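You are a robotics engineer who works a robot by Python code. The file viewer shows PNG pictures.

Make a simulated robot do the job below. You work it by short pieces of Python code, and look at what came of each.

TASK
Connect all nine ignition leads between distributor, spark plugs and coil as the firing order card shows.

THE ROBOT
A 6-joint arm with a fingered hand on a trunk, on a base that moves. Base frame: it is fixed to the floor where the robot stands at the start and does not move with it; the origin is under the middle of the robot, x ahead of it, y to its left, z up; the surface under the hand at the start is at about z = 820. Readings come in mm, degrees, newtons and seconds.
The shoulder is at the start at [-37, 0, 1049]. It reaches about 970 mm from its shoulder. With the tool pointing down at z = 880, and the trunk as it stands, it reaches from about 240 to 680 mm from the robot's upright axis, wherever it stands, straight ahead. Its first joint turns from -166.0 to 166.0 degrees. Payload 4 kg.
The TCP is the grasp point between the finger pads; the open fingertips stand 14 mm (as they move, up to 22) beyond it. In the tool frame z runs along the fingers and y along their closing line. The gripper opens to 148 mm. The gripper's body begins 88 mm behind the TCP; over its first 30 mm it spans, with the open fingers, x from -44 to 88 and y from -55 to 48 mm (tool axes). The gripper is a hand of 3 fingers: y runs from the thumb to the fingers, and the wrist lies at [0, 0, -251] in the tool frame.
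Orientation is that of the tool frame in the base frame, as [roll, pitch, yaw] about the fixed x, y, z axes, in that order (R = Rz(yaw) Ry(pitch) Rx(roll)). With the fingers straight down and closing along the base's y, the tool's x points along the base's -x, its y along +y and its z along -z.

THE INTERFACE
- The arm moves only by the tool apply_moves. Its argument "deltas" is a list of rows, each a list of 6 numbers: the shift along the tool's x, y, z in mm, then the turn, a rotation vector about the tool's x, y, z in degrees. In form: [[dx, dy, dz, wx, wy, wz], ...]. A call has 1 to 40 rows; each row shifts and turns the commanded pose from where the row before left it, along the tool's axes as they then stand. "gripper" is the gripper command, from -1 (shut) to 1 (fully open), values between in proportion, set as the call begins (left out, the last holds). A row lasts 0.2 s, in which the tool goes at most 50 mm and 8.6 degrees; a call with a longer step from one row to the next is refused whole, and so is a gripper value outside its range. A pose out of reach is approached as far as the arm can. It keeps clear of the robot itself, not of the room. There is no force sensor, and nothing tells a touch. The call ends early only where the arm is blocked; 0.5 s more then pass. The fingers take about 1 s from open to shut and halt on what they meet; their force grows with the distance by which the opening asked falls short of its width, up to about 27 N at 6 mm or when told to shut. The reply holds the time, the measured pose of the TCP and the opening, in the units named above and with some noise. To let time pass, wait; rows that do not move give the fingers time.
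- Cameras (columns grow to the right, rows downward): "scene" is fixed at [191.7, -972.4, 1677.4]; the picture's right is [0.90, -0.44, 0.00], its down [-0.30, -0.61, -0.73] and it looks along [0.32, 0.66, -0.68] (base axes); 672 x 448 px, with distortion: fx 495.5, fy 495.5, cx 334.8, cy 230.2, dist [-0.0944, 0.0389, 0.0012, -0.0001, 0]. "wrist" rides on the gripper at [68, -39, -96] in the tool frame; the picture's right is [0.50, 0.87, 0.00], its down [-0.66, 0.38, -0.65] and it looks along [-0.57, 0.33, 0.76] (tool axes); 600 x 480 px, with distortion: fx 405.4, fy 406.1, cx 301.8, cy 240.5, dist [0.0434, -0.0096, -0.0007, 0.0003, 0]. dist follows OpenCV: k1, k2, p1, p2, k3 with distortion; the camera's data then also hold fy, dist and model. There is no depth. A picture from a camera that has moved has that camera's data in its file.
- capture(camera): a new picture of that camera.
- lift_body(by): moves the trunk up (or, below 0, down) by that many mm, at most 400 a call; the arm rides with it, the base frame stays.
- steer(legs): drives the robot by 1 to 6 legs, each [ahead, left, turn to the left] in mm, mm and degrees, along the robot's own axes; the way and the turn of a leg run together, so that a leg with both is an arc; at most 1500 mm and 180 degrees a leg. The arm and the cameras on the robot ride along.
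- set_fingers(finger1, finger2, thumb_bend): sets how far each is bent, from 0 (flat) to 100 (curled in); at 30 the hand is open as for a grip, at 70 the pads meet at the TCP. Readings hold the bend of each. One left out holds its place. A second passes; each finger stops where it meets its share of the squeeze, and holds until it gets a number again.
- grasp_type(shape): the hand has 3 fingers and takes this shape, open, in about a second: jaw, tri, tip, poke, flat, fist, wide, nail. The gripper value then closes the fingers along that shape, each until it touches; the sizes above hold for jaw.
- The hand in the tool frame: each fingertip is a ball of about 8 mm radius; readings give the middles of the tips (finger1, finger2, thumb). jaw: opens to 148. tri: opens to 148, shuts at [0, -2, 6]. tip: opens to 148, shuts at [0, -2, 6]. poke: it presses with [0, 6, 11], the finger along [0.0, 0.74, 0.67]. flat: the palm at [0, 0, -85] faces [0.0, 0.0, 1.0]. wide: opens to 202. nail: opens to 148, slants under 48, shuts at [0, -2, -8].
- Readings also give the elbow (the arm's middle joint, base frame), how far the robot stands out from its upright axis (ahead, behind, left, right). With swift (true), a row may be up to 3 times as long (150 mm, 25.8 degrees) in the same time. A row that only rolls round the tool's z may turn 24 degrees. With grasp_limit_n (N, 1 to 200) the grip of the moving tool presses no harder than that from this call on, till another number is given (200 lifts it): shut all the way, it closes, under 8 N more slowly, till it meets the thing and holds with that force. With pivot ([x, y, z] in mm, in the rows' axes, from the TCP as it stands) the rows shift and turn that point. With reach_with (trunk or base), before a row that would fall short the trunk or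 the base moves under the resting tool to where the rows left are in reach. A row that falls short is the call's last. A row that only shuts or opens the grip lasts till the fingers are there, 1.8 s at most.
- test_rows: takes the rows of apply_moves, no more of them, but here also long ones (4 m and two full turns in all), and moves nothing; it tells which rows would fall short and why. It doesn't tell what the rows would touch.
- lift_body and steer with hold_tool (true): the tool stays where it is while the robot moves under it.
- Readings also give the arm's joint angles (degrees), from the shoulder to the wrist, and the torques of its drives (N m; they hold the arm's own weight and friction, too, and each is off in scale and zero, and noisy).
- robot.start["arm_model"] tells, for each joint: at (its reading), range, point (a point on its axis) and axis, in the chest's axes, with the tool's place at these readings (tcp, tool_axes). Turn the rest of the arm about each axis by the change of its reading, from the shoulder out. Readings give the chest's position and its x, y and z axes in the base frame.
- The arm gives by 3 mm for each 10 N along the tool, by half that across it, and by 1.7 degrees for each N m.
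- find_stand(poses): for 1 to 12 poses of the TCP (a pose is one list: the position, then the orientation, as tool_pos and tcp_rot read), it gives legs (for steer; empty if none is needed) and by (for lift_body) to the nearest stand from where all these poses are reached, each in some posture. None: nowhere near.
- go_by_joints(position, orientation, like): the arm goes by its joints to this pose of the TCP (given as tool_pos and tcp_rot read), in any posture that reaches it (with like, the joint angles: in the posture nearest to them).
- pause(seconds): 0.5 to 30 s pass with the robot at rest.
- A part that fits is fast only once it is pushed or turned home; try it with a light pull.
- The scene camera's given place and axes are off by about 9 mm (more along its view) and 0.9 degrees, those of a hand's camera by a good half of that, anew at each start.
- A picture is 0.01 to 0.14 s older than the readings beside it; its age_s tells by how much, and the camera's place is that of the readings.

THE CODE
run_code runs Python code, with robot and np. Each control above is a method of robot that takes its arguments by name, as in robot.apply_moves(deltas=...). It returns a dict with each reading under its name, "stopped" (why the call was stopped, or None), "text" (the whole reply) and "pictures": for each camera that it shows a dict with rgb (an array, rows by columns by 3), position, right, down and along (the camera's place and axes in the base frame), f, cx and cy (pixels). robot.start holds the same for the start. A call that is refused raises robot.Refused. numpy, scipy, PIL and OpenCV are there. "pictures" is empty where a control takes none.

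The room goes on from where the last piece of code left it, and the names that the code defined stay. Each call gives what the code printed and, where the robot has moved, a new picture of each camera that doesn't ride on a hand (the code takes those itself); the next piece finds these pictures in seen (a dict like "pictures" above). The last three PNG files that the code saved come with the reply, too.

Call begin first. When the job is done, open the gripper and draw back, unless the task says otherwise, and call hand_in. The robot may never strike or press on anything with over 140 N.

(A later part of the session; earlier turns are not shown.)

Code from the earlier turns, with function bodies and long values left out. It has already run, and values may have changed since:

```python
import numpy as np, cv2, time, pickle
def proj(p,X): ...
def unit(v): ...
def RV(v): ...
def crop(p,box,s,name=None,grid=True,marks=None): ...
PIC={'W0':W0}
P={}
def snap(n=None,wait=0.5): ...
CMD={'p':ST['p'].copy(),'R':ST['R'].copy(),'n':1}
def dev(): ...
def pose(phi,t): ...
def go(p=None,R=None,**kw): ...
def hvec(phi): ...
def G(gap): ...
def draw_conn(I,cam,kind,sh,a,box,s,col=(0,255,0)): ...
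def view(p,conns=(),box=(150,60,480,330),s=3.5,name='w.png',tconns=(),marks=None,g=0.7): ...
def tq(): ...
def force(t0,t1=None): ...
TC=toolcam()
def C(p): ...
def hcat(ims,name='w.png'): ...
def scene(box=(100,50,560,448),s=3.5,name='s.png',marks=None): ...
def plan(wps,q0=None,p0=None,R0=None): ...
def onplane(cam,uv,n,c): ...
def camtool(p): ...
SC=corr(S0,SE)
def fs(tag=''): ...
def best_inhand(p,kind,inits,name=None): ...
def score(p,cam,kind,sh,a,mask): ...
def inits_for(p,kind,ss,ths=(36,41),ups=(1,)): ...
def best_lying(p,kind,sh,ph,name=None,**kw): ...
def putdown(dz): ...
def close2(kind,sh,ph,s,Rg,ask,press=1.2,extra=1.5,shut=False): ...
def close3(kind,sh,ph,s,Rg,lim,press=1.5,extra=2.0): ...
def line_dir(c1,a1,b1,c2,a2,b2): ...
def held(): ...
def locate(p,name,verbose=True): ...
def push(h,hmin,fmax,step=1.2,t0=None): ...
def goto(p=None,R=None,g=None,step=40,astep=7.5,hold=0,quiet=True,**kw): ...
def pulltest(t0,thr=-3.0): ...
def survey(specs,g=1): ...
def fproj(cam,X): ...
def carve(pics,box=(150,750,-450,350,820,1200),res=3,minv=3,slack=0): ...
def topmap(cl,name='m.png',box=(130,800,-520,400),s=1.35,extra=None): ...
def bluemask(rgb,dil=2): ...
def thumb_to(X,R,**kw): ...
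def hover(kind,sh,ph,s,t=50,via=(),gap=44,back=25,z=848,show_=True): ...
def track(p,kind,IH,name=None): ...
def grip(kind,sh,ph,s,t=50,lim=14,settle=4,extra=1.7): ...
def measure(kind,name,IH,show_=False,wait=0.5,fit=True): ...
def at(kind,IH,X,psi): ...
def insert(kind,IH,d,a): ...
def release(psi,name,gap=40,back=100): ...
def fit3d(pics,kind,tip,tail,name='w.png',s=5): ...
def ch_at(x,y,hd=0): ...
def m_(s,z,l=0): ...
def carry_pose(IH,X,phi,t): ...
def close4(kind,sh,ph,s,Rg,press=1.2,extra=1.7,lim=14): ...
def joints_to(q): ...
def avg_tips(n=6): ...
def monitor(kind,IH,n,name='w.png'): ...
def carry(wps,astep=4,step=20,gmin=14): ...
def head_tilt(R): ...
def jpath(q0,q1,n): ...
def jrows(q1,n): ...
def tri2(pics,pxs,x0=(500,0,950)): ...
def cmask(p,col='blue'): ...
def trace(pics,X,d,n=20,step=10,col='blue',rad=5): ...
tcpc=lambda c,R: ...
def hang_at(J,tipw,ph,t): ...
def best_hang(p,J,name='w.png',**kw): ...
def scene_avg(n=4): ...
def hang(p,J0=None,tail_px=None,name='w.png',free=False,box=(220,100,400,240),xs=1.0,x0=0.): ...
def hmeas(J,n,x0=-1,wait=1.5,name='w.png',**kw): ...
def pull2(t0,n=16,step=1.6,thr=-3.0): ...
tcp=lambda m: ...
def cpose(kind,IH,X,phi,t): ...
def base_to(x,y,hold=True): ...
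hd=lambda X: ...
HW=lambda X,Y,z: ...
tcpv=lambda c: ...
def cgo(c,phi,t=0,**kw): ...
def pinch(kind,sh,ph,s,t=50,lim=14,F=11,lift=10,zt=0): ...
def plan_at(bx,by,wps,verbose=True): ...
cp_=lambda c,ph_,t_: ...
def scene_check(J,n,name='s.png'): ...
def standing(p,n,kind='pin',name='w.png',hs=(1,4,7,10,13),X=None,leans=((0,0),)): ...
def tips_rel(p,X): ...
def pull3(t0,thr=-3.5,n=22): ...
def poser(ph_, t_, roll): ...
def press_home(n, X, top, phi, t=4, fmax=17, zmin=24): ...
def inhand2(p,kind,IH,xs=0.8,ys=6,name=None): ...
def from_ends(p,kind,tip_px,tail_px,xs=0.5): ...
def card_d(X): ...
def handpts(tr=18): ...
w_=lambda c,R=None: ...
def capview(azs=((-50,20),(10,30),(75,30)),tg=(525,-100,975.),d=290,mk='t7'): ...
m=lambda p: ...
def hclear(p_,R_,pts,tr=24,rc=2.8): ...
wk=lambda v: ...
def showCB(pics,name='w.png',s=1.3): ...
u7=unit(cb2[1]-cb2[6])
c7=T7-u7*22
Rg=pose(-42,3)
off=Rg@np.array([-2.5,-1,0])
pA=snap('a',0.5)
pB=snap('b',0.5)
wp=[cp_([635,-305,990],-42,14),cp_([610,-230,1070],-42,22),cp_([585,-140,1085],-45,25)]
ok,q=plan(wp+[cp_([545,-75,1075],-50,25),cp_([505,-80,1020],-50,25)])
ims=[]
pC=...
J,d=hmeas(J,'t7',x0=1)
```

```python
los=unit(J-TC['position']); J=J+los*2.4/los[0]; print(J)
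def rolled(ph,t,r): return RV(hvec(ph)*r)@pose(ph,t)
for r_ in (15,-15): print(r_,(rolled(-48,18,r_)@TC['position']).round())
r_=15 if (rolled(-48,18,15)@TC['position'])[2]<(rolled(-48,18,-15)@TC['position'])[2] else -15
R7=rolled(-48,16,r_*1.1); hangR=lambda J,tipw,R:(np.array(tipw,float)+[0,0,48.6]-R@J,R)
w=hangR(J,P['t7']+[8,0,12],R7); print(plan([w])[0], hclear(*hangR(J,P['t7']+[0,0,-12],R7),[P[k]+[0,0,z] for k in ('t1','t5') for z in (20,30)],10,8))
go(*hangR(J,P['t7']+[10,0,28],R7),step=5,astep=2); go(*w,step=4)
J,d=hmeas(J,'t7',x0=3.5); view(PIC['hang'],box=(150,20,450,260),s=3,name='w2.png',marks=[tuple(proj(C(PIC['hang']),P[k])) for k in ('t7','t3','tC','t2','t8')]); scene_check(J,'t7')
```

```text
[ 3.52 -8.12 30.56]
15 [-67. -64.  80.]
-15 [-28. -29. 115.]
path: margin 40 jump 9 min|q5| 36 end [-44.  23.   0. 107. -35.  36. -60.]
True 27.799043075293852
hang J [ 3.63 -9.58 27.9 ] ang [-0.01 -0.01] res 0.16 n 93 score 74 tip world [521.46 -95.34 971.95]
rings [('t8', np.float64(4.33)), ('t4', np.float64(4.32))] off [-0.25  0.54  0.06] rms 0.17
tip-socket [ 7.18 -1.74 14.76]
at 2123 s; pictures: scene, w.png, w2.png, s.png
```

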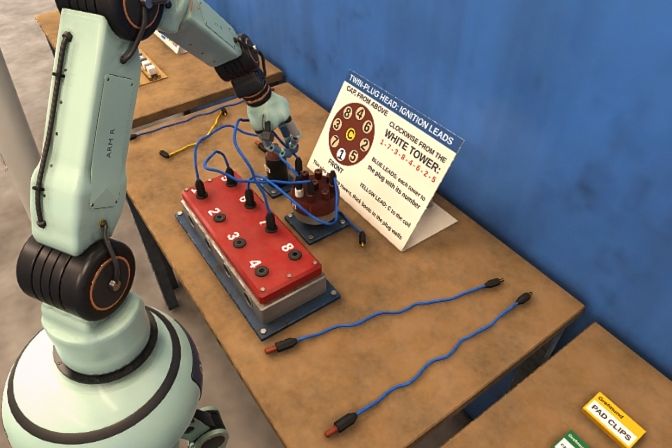

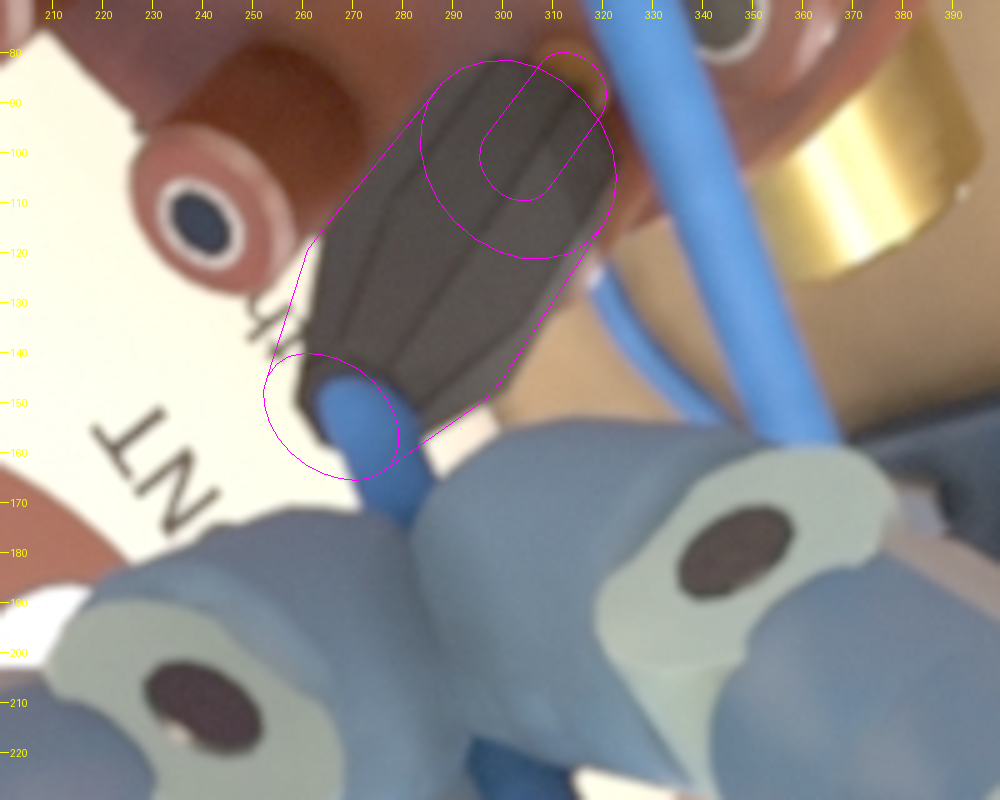

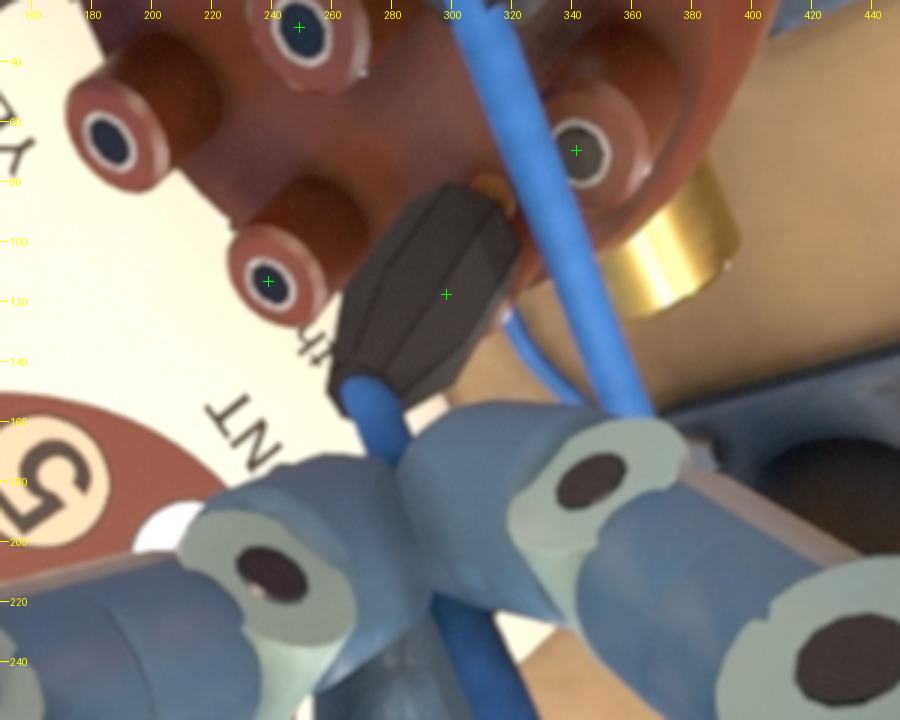

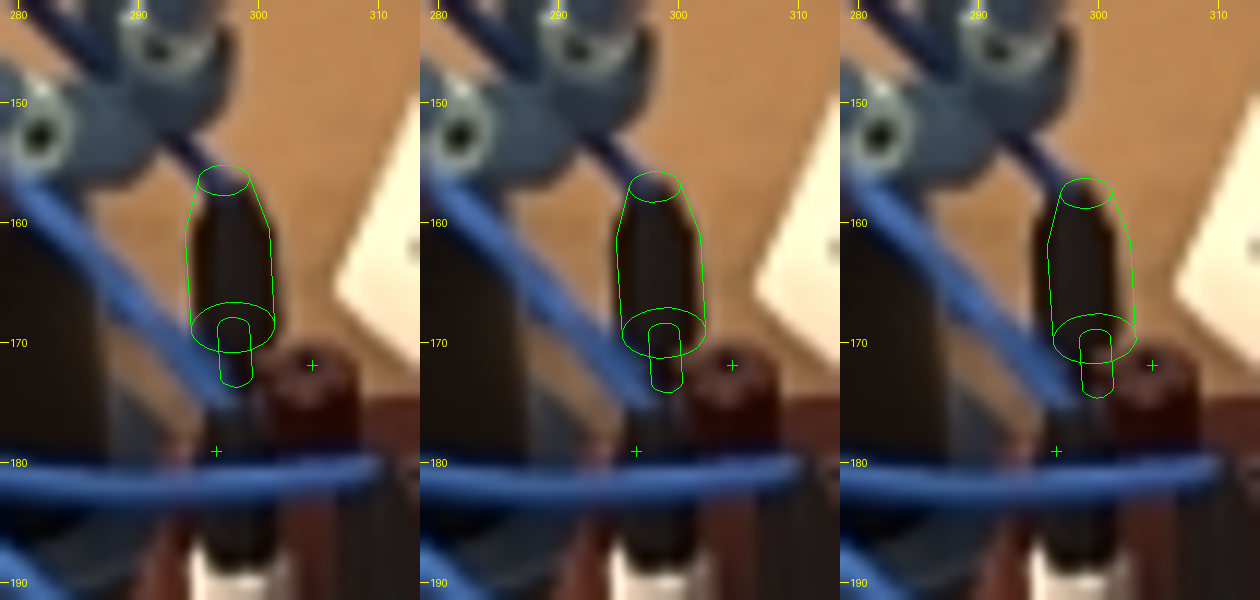

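```python
goto(CMD['p']+d+[4.5,0,4],step=3); J,d=hmeas(J,'t7',x0=3.6,name=None)
goto(CMD['p']+d+[2,0,2.5],step=2); J2,d2=hmeas(J,'t7',x0=3.6,name=None,free=True)
def pv(p,name='w.png',g=0.6): return view(p,box=(240,40,380,180),s=5.5,name=name,g=g)
pv(PIC['hang']); scene_check(J,'t7')
```

```text
hang J [ 3.71 -8.18 31.38] ang [-0.02 -0.01] res 0.24 n 72 score 59 tip world [517.45 -91.99 958.25]
rings [('t8', np.float64(4.34)), ('t4', np.float64(4.32))] off [-1.    0.27  0.24] rms 0.18
tip-socket [3.91 1.88 0.89]
hang J [ 3.66 -7.79 31.02] ang [-1.67 -0.46] res 0.17 n 69 score 60 tip world [517.12 -96.12 959.48]
rings [('t8', np.float64(4.31)), ('t4', np.float64(4.29)), ('tC', np.float64(4.29))] off [-0.49 -0.8  -0.36] rms 0.12
tip-socket [ 3.07 -1.18  2.7 ]
at 2128 s; pictures: scene, w.png, s.png
```

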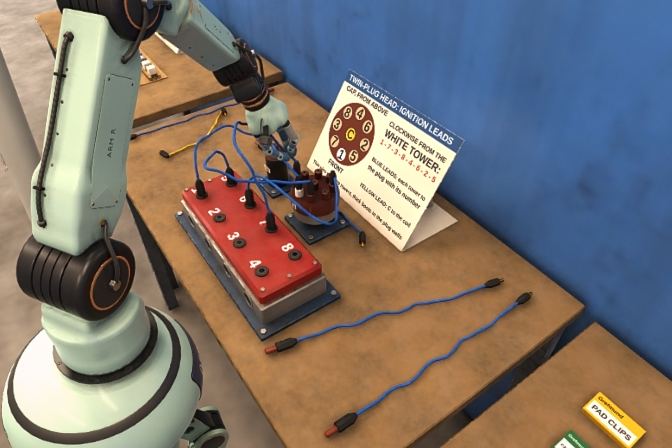

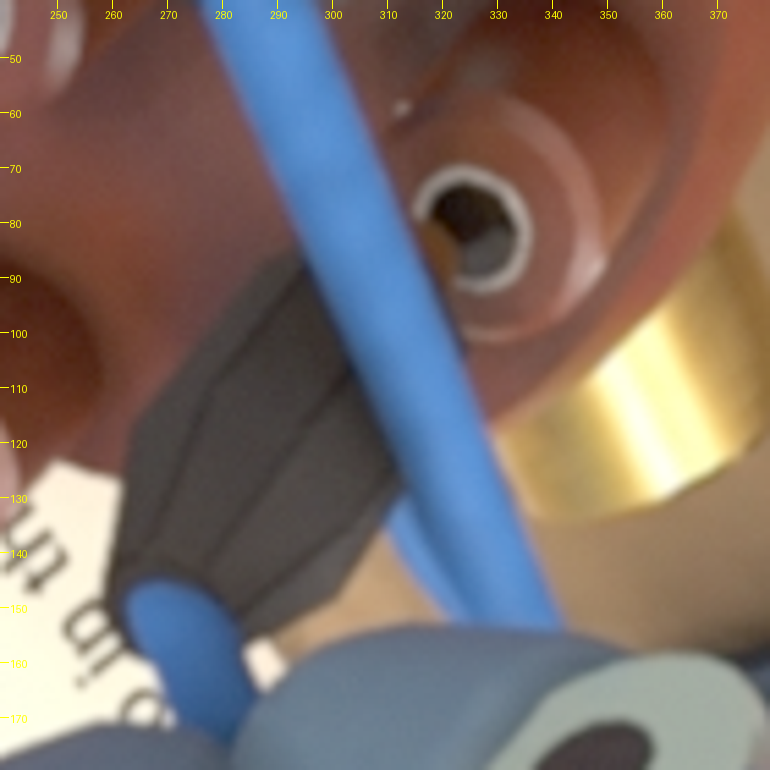

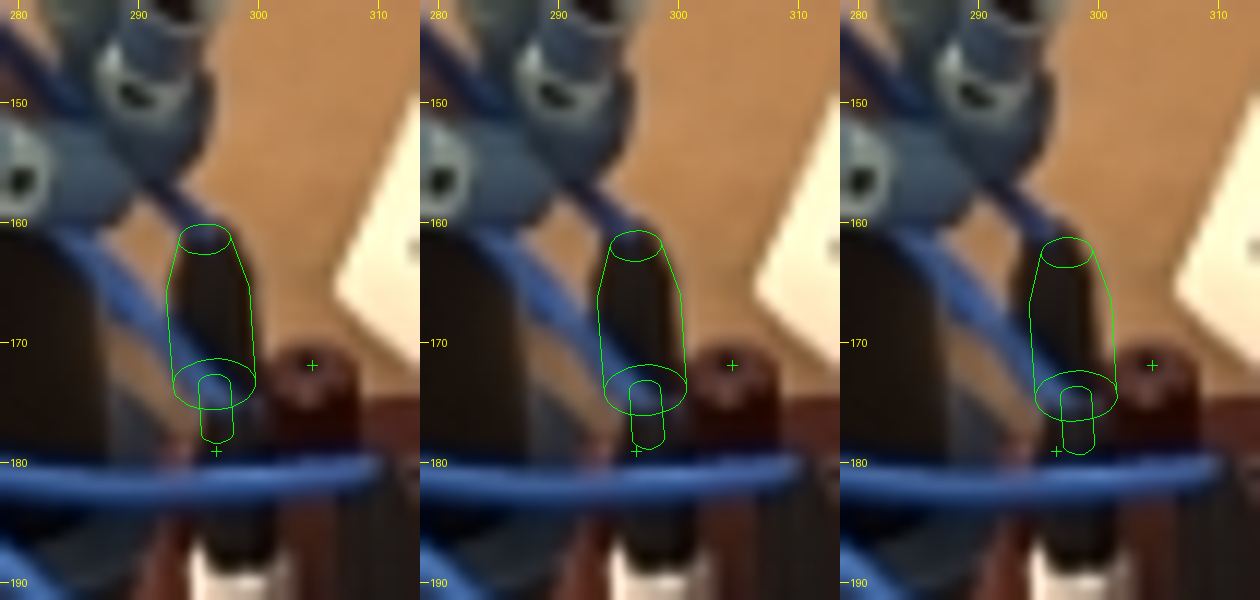

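```python
ims=[]
def pv2(p): return view(p,box=(255,55,355,165),s=5,name=None,g=0.55)
for k in range(3):
    goto(CMD['p']+[-1.2,0,0],step=2); ims.append(pv2(snap('a',1.2)))
hcat(ims,'w.png')
```

```text
at 2133 s; pictures: scene, w.png
```

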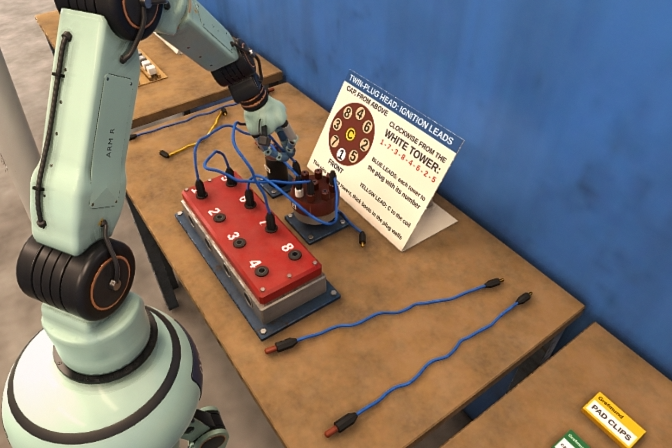

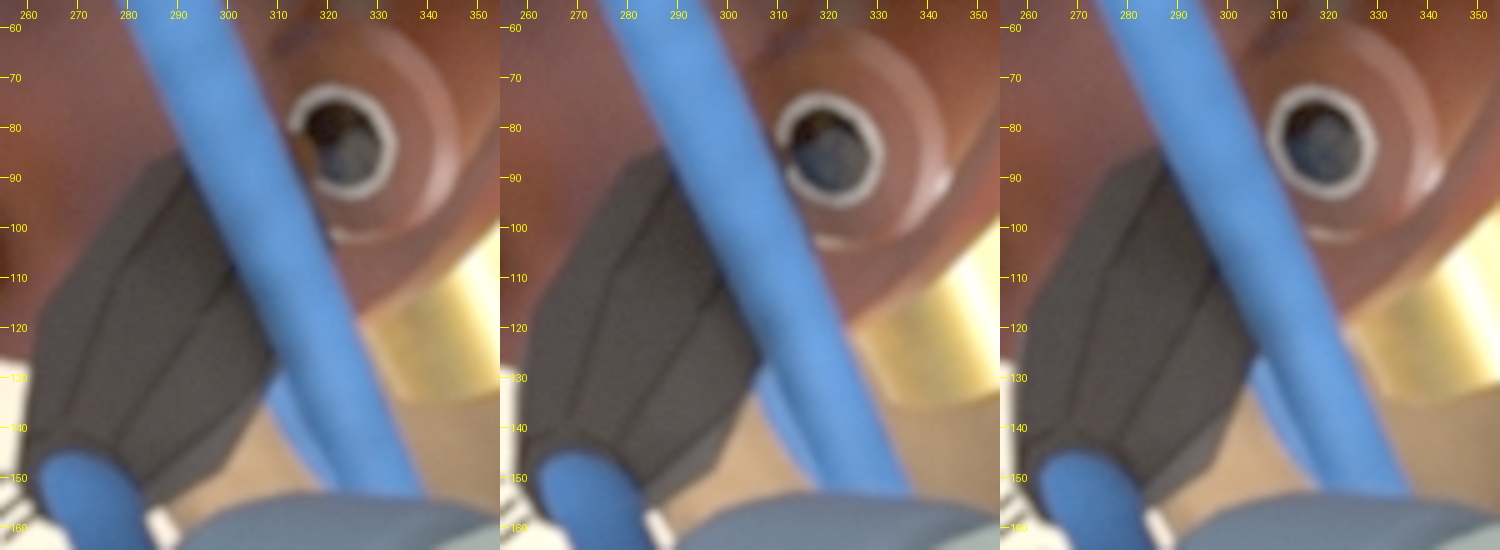

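```python
goto(CMD['p']+[3.4,0,0],step=2); ims=[pv2(snap('a',1.2))]
goto(CMD['p']+[0,0,-0.7]); t0=tq(); out=[]
for k in range(7):
    goto(CMD['p']+[0,0,-1]); F=force(t0); out.append(F.round(1))
    if k in (3,6): ims.append(pv2(snap('a',0.5)))
print(out); hcat(ims,'w.png'); pz0=CMD['p'].copy()
```

```text
[array([0.1, 0.2, 0.1]), array([-0.4,  0.2,  0.1]), array([ 0.8,  0.1, -0.7]), array([0.5, 0.1, 0.5]), array([0.3, 0.3, 0.4]), array([-0.2, -0. ,  1.9]), array([0.1, 0. , 2. ])]
at 2140 s; pictures: scene, w.png
```

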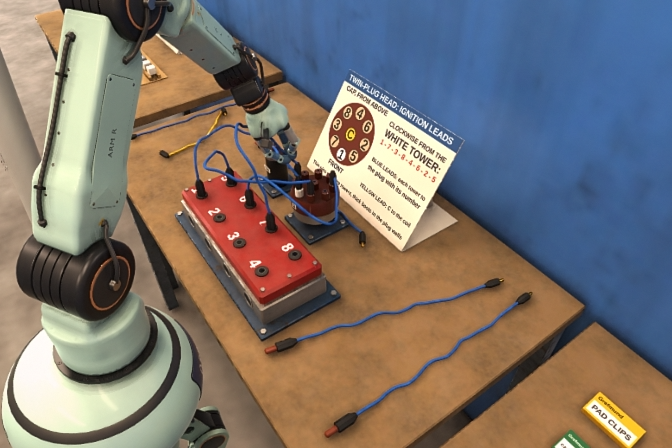

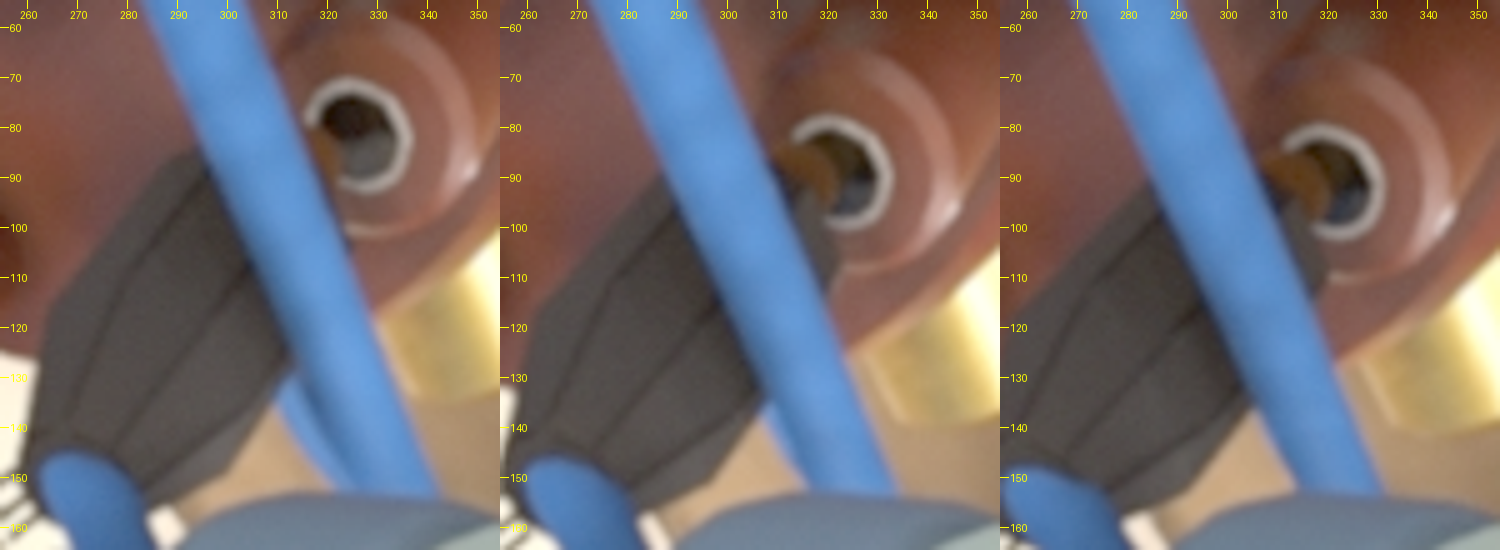

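```python
def pv3(p):
    c=proj(C(p),P['t7']); return view(p,box=(c[0]-65,c[1]-30,c[0]+30,c[1]+80),s=4,name=None,g=0.55)
ims=[];out=[]
for k in range(1,5):
    dx=3.5*k; goto(pz0+[dx,0,-(48.6-np.sqrt(48.6**2-(dx+2)**2))],step=2); out.append(force(t0).round(1)); ims.append(pv3(snap('a',0.5)))
print(out); hcat(ims,'w.png')
```

```text
[array([ 1.1, -0. ,  0.2]), array([ 0.7, -0.2,  0.1]), array([ 0.7,  0.3, -0.6]), array([ 0.6,  0.2, -0. ])]
at 2145 s; pictures: scene, w.png
```

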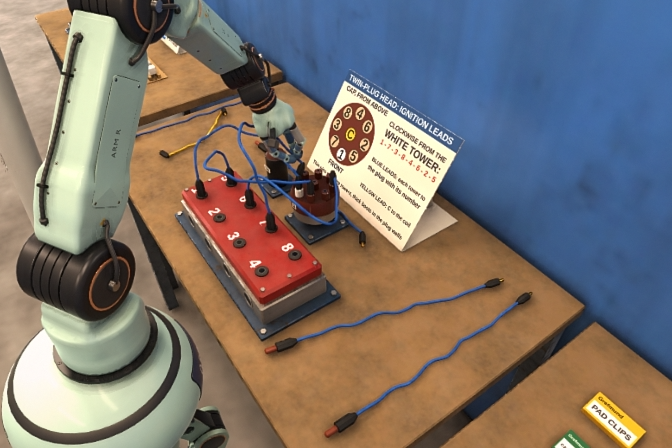

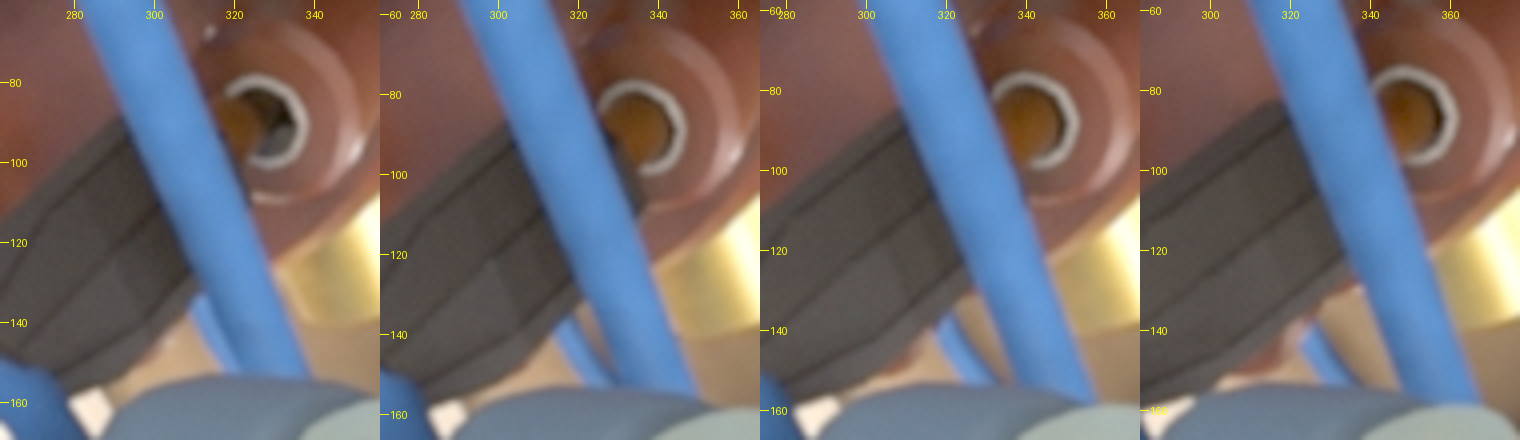

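```python
ims=[];out=[]
goto(CMD['p']+[0,0,-2.5],step=2); out.append(force(t0).round(1))
for k in range(5):
    goto(CMD['p']+[-3.6,0,-0.7],step=2); out.append(force(t0).round(1))
    if k in (1,3,4): ims.append(pv3(snap('a',0.5)))
print(out); hcat(ims,'w2.png'); x_,X7=standing(PIC['a'],'t7',hs=(4,7,10))
```

```text
[array([-0.1,  0.6,  1.6]), array([ 1.6,  0.2, -0.2]), array([2.1, 0.2, 0.1]), array([1.8, 0.4, 0.8]), array([1.9, 0.2, 0.7]), array([ 1.1, -0.4,  2. ])]
standing: shoulder 12.0 above, lean (x,y) 2.1 -5.0 deg score 65 | others [(45, 8.8, -2.0, -1.0), (37, 4.4, 0.0, 2.0)]
at 2153 s; pictures: scene, w2.png, w.png
```

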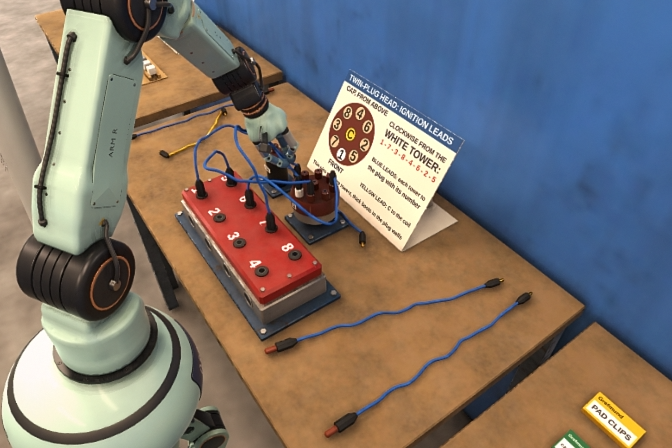

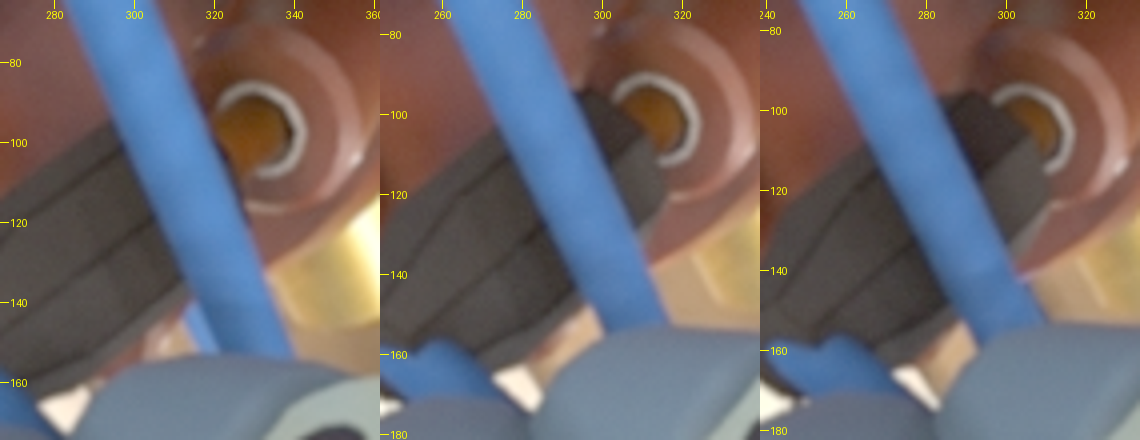

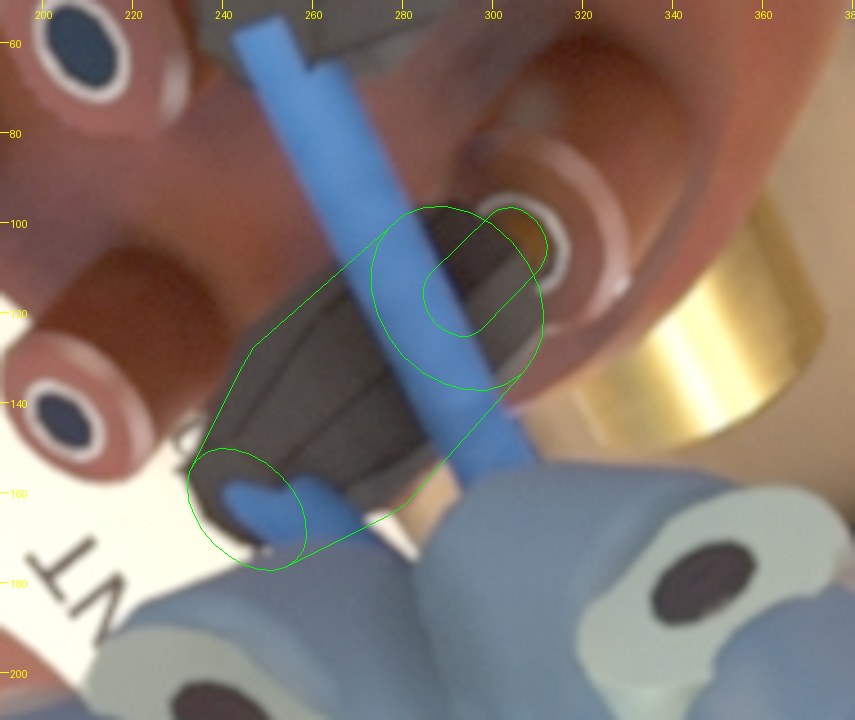

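```python
for k in range(3):
    goto(CMD['p']+np.r_[-np.clip(np.radians(x_[1:3])*48*0.8,-4,4),-1.5],step=2); F=force(t0); p=snap('a',0.5); print(F.round(1))
    x_,X7=standing(p,'t7',hs=(5,8,11),leans=((0,0),(4,-4)))
```

```text
[1.5 0.3 1.4]
standing: shoulder 12.0 above, lean (x,y) -0.7 -3.2 deg score 86 | others [(83, 12.0, -1.0, -3.0), (72, 8.9, 0.0, -3.0), (71, 8.9, 0.0, -3.0), (71, 9.0, 2.0, -2.0)]
[ 0.5 -0.2  2.2]
standing: shoulder 11.9 above, lean (x,y) 0.2 -2.3 deg score 89 | others [(88, 11.9, 0.0, -2.0), (70, 8.9, 1.0, -2.0), (70, 8.9, 1.0, -3.0), (69, 9.1, 3.0, -1.0)]
[1.2 0.2 1.8]
standing: shoulder 11.8 above, lean (x,y) 3.5 1.4 deg score 91 | others [(89, 11.8, 1.0, 1.0), (70, 9.0, 2.0, 0.0), (67, 9.0, 1.0, 0.0), (66, 9.0, 1.0, -1.0)]
at 2157 s; pictures: scene, w.png
```

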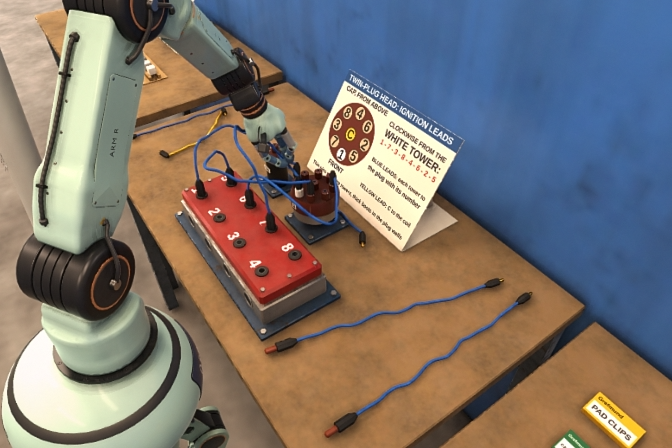

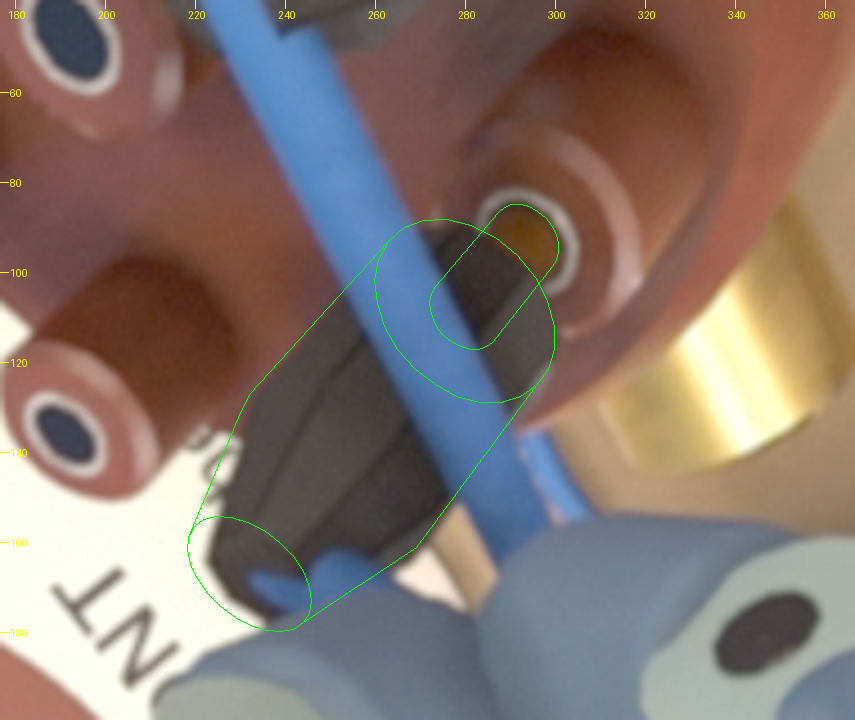

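```python
def tailtool(p,x_,X):
    cam,t,R=camtool(p); a=unit(np.array([np.radians(x_[1]),np.radians(x_[2]),1.])); return R.T@(X+a*(x_[0]+35.3)-t)
for k in range(4):
    goto(CMD['p']+np.r_[-np.clip(np.radians(x_[1:3])*48*0.5,-2,2),-2.2],step=2); F=force(t0); p=snap('a',0.5); print(F.round(1))
    x_,X7=standing(p,'t7',hs=(3,6,9,12),leans=((0,0),)); print('tail',tailtool(p,x_,X7))
    if F[2]>6: break
```

```text
[1.2 0.5 2.2]
standing: shoulder 11.8 above, lean (x,y) 1.8 2.5 deg score 89 | others [(68, 9.1, 1.0, 1.0), (67, 9.1, 1.0, 1.0), (47, 4.5, 1.0, 1.0)]
tail [ -3.28 -17.85  16.65]
[0.8 0.2 3.3]
standing: shoulder 11.9 above, lean (x,y) 0.7 2.0 deg score 90 | others [(71, 9.1, 0.0, 1.0), (70, 9.1, 0.0, 1.0), (48, 4.7, 2.0, 0.0)]
tail [ -3.42 -18.42  14.77]
[0.9 0.1 4. ]
standing: shoulder 11.9 above, lean (x,y) -0.9 0.9 deg score 90 | others [(90, 11.9, -1.0, 1.0), (68, 9.1, -1.0, 0.0), (54, 4.9, 2.0, 0.0)]
tail [ -3.26 -18.39  13.11]
[1.  0.2 4. ]
standing: shoulder 12.0 above, lean (x,y) -1.3 -0.5 deg score 88 | others [(67, 9.2, 0.0, -1.0), (66, 9.2, 0.0, -1.0), (53, 4.9, 2.0, -1.0)]
tail [ -3.02 -18.8   10.97]
at 2162 s; pictures: scene, w.png
```

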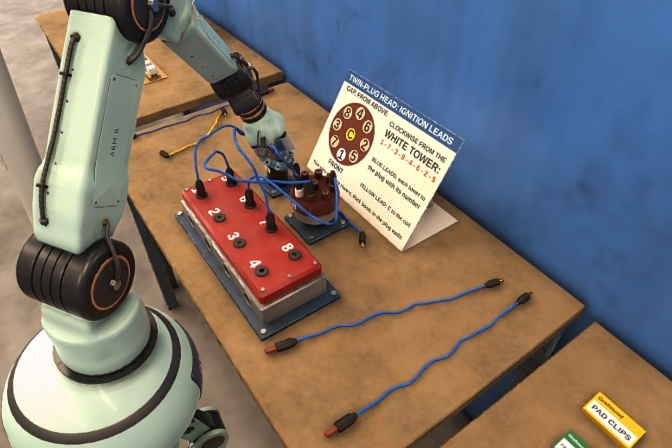

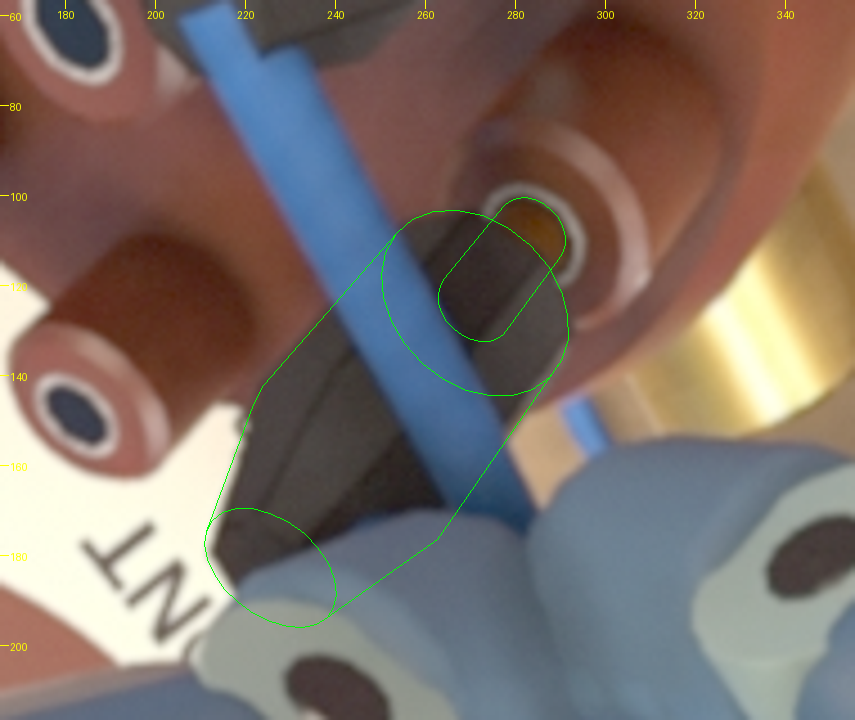

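```python
for k in range(6):
    goto(CMD['p']+np.r_[-np.clip(np.radians(x_[1:3])*48*0.5,-2,2),-2.0],step=2); F=force(t0); p=snap('a',0.5); print(F.round(1),end=' ')
    x_,X7=standing(p,'t7',hs=(0,3,6,9,12),leans=((0,0),))
    if F[2]>12 or np.abs(x_[1:3]).max()>7: break
print('tail',tailtool(p,x_,X7)); fs()
```

```text
[1.2 0.5 4.1] standing: shoulder 12.0 above, lean (x,y) -0.4 -0.6 deg score 87 | others [(65, 9.3, 1.0, 0.0), (64, 9.3, 1.0, 0.0), (63, 0.2, 0.0, -1.0), (49, 4.9, 0.0, -1.0)]
[1.8 0.1 2.9] standing: shoulder 9.3 above, lean (x,y) -0.9 -0.5 deg score 75 | others [(75, 12.0, -6.0, -3.0), (75, 9.3, -1.0, -1.0), (65, 0.2, 0.0, -1.0), (58, 4.9, 0.0, -1.0)]
[ 0.2 -0.1  5.8] standing: shoulder 12.1 above, lean (x,y) -6.1 -2.8 deg score 75 | others [(75, 9.4, -1.0, 0.0), (74, 9.4, -1.0, 0.0), (68, 0.4, 1.0, -3.0), (55, 5.1, 0.0, 0.0)]
[ 0.6 -0.3  5.8] standing: shoulder 11.9 above, lean (x,y) -5.8 -2.1 deg score 75 | others [(74, 9.4, -1.0, 0.0), (74, 9.4, -1.0, 0.0), (64, 0.4, 0.0, -2.0), (58, 5.3, 2.0, 1.0)]
[ 0.3 -0.2  6.6] standing: shoulder 12.0 above, lean (x,y) -5.2 -1.6 deg score 78 | others [(77, 9.4, 0.0, 1.0), (76, 9.4, 0.0, 1.0), (64, 0.3, 1.0, -3.0), (48, 5.0, 0.0, 0.0)]
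[ 0.2 -0.3  5.5] standing: shoulder 9.4 above, lean (x,y) 1.5 2.1 deg score 79 | others [(79, 9.4, 2.0, 2.0), (77, 12.0, -3.0, -1.0), (61, 0.1, 0.0, 0.0), (50, 4.8, 0.0, -1.0)]
tail [ -1.4  -18.95   1.88]
 0.2 [68.0, 70.0, 70.0] [[8.9, 3.1, 8.0], [-5.3, 2.9, 6.7], [0.0, -4.2, 6.5]]
at 2169 s; pictures: scene, w.png
```

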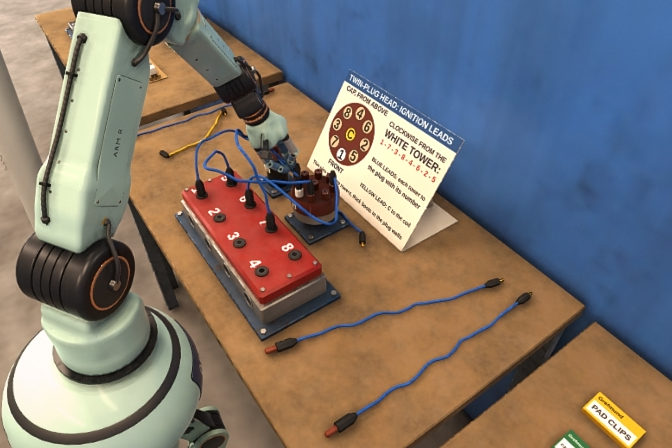

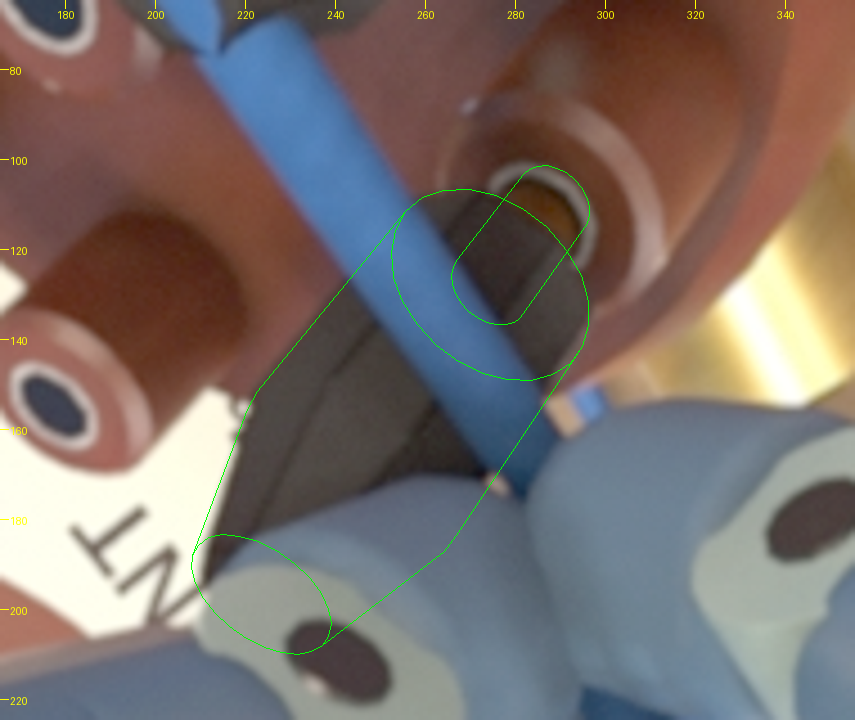

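```python
h,t0=push(0,-9,16,step=1.3,t0=t0); p=snap('a',0.5); x_,X7=standing(p,'t7',hs=(0,3,6,9)); fs(); view(p,box=(170,50,380,250),s=4,name='w2.png',g=0.55)
```

```text
-1.3:(1,-0,5.7) -2.6:(1,-1,7.6) -3.9:(-0,-1,9.0) -5.2:(1,-1,8.7) -6.5:(1,-0,12.5) -7.8:(1,-0,13.3) -9.1:(2,0,14.4)
standing: shoulder 9.5 above, lean (x,y) -0.6 0.4 deg score 74 | others [(59, 0.3, -2.0, -1.0), (58, 5.6, 2.0, 1.0), (54, 5.4, 2.0, 1.0)]
 0.2 [68.0, 70.0, 70.0] [[8.9, 3.1, 8.0], [-5.3, 2.9, 6.7], [-0.4, -3.6, 4.6]]
at 2172 s; pictures: scene, w.png, w2.png
```

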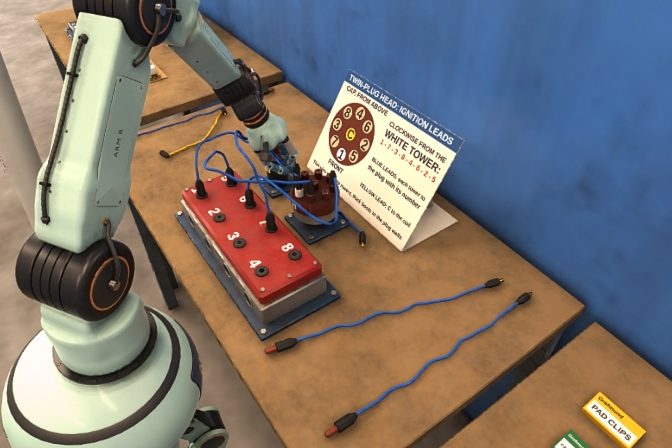

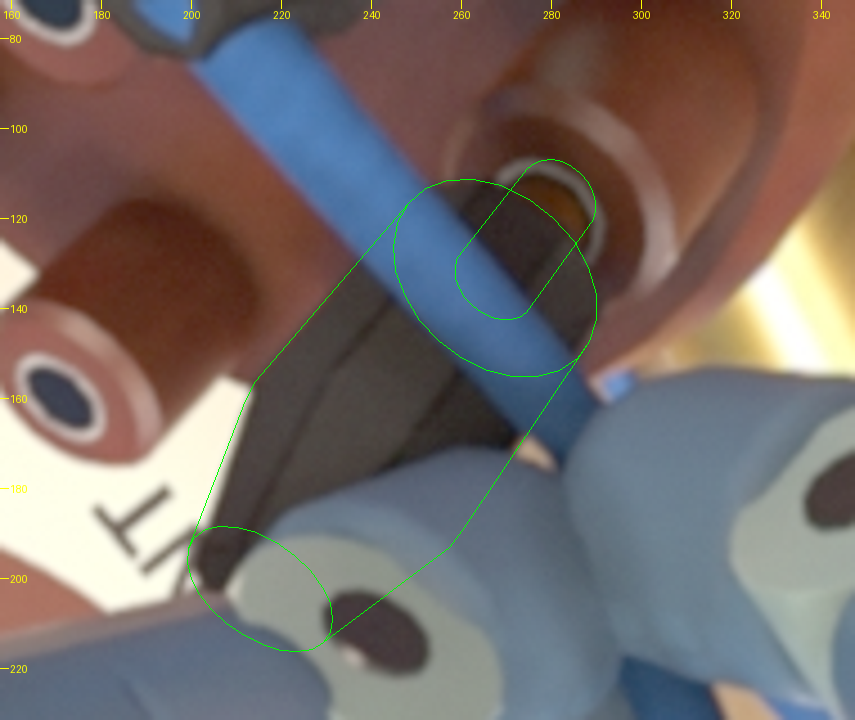

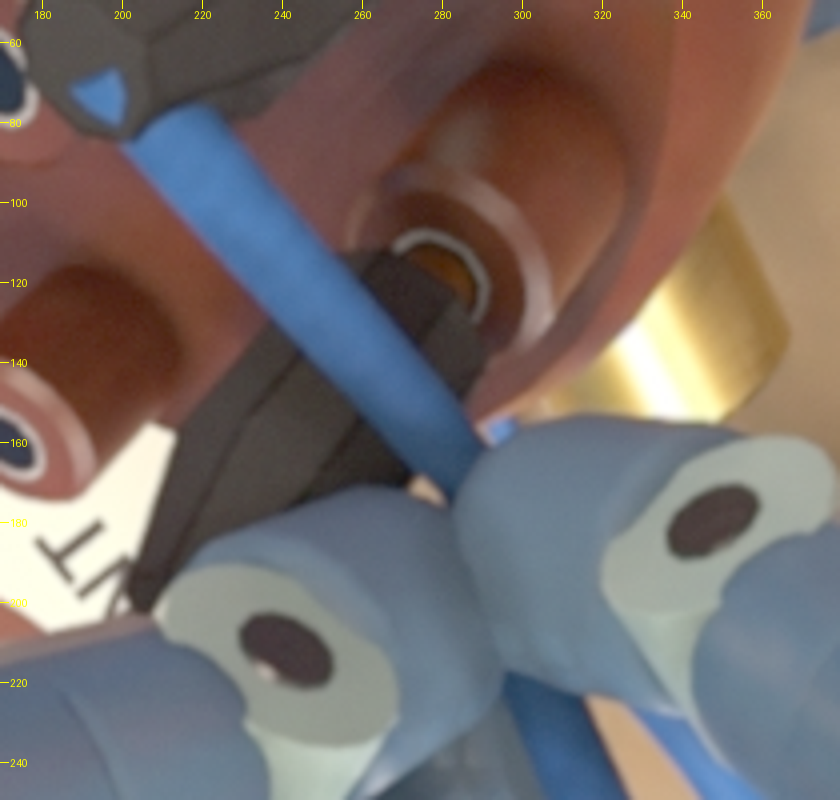

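```python
def side_check(n,cands,name='s.png'):
    ps=scene_avg(); c=proj(SC,P[n]); ims=[]; SC2=dict(SC); SC2['cx']=SC['cx']+0.25; SC2['cy']=SC['cy']-0.9
    box=np.array([round(c[0])-17,round(c[1])-34,round(c[0])+18,round(c[1])+12])
    ims.append(crop(ps['rgb'],box,12))
    for x_ in cands:
        a=unit(np.array([-np.radians(x_[1]),-np.radians(x_[2]),-1.])); I=crop(ps['rgb'],box,12); draw_conn(I,SC2,'pin',P[n]-a*x_[0],a,box,12); ims.append(I)
    hcat(ims,name)
side_check('t7',[(9.5,0,0),(12,-6,-3)])
cam,t_,R_=camtool(p); print([(t_+R_@x-X7).round(1) for x in p['tips']], dev(), force(t0))
```

```text
[array([-17. ,  12.1,  25.3]), array([-7.2, 21.1, 30.7]), array([-7.8, 13. , 32.9])] (array([-2.29,  0.2 ,  8.01]), array([-0.15, -0.4 , -0.31])) [ 0.8   0.02 15.42]
at 2172 s; pictures: s.png
```

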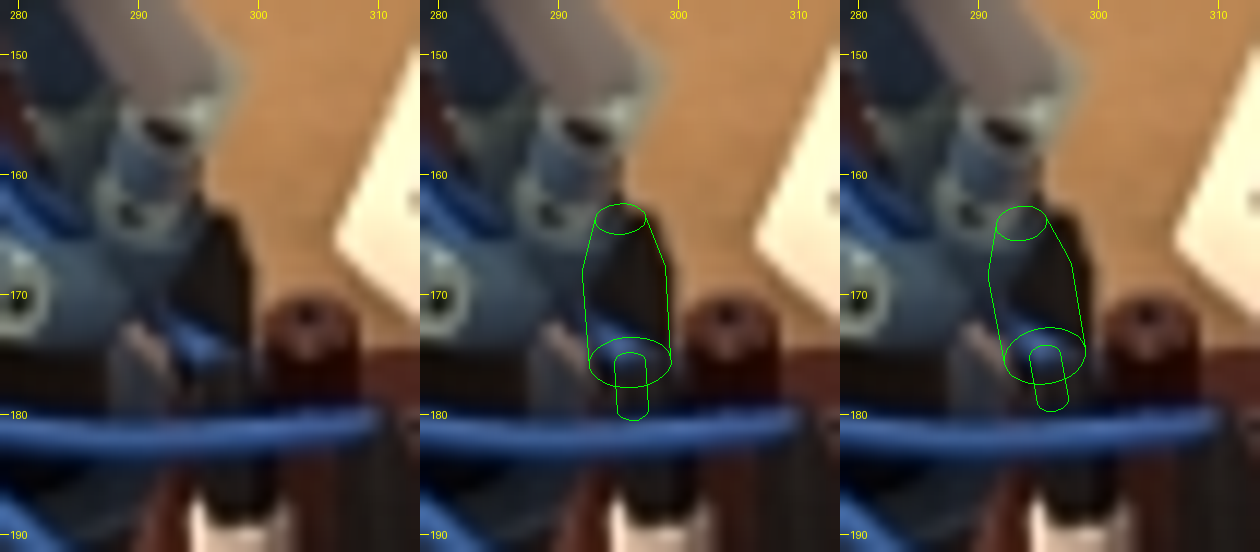

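```python
pw=CMD['p'].copy(); out=[]
for dx,dy in [(-1.5,0),(-1.5,1.5),(0,1.5),(0,-1.5),(-1.5,-1.5),(-1,0)]:
    goto(pw+[dx,dy,0],step=2); out.append(force(t0).round(1))
print(out)
h,t0=push(0,-9,21,step=1.2,t0=t0); p=snap('a',0.5); x_,X7=standing(p,'t7',hs=(0,3,6,9),name=None); fs(); view(p,box=(170,50,380,250),s=4,name='w2.png',g=0.55)
```

```text
[array([ 1.7, -0.4, 15.6]), array([ 1.1, -1.8, 15. ]), array([-0.5, -1.9, 14.6]), array([ 0.4, -0.1, 12.9]), array([ 1.4,  0.1, 14.3]), array([ 0.9, -1.2, 14.9])]
-1.2:(-0,-2,18.1) -2.4:(1,-0,17.7) -3.6:(-1,-1,19.9) -4.8:(-1,-0,20.5) -6.0:(-0,-1,21.7)
standing: shoulder 9.7 above, lean (x,y) -4.8 -1.4 deg score 61 | others [(56, 5.8, 0.0, 1.0), (55, 0.8, -2.0, -1.0), (50, 2.5, 5.0, 3.0)]
 0.2 [68.0, 70.0, 70.0] [[8.9, 3.1, 8.0], [-6.0, 3.8, 7.0], [-0.4, -3.6, 4.6]]
at 2178 s; pictures: scene, w2.png
```

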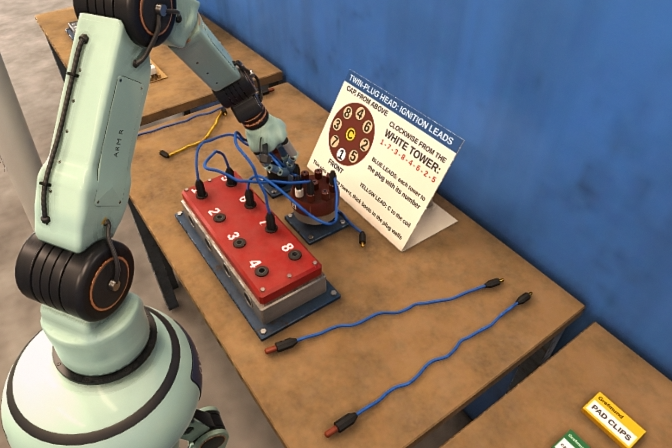

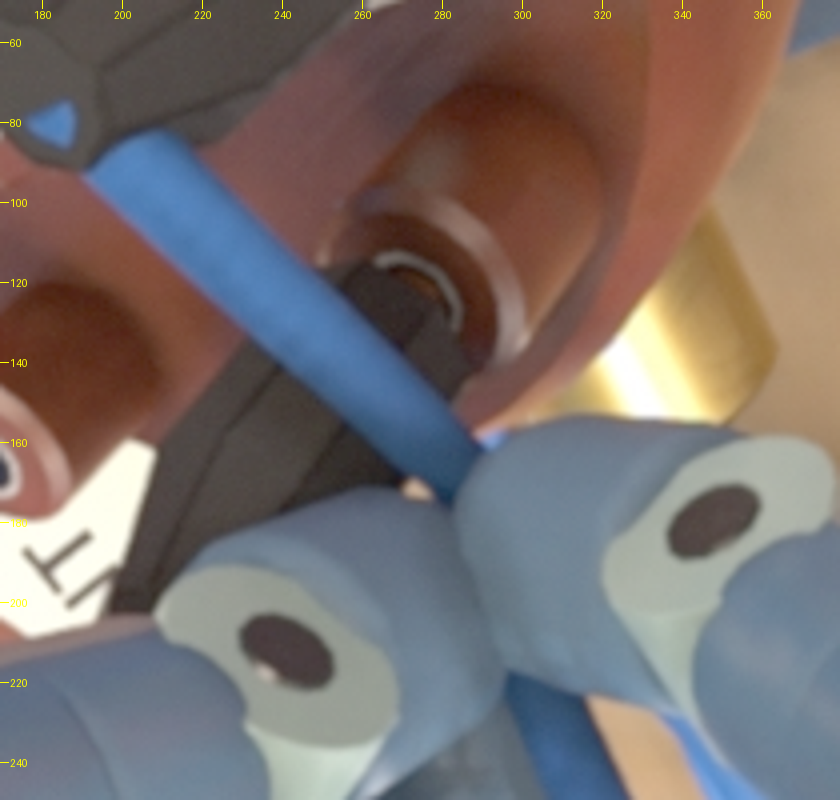

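```python
out=[]
for k in range(12):
    goto(CMD['p']+[0,0,2.2],step=3); F=force(t0); out.append(round(F[2],1))
    if F[2]<1.5: break
print(out); pA=snap('a',0.5)
goto(g=G(26),hold=4,grasp_limit_n=200); pB=snap('a',0.5); goto(CMD['p']+[0,0,22],step=4); goto(CMD['p']+[8,-8,22],step=5); pC=snap('a',0.6)
hcat([view(x,box=(170,30,400,260),s=2.25,name=None,g=0.6) for x in (pA,pB,pC)],'w2.png'); x_,X7=standing(pC,'t7',hs=(0,3,6,9,12)); scene((190,80,400,240),5,'s.png')
```

```text
[np.float64(16.6), np.float64(13.4), np.float64(10.9), np.float64(8.5), np.float64(6.0), np.float64(3.2), np.float64(0.9)]
standing: shoulder -1.0 above, lean (x,y) 5.6 1.5 deg score 65 | others [(59, 9.0, 3.0, 0.0), (59, 7.1, 0.0, -2.0), (59, 7.0, -1.0, -2.0), (52, 3.2, 4.0, 1.0)]
at 2188 s; pictures: scene, w2.png, w.png, s.png
```

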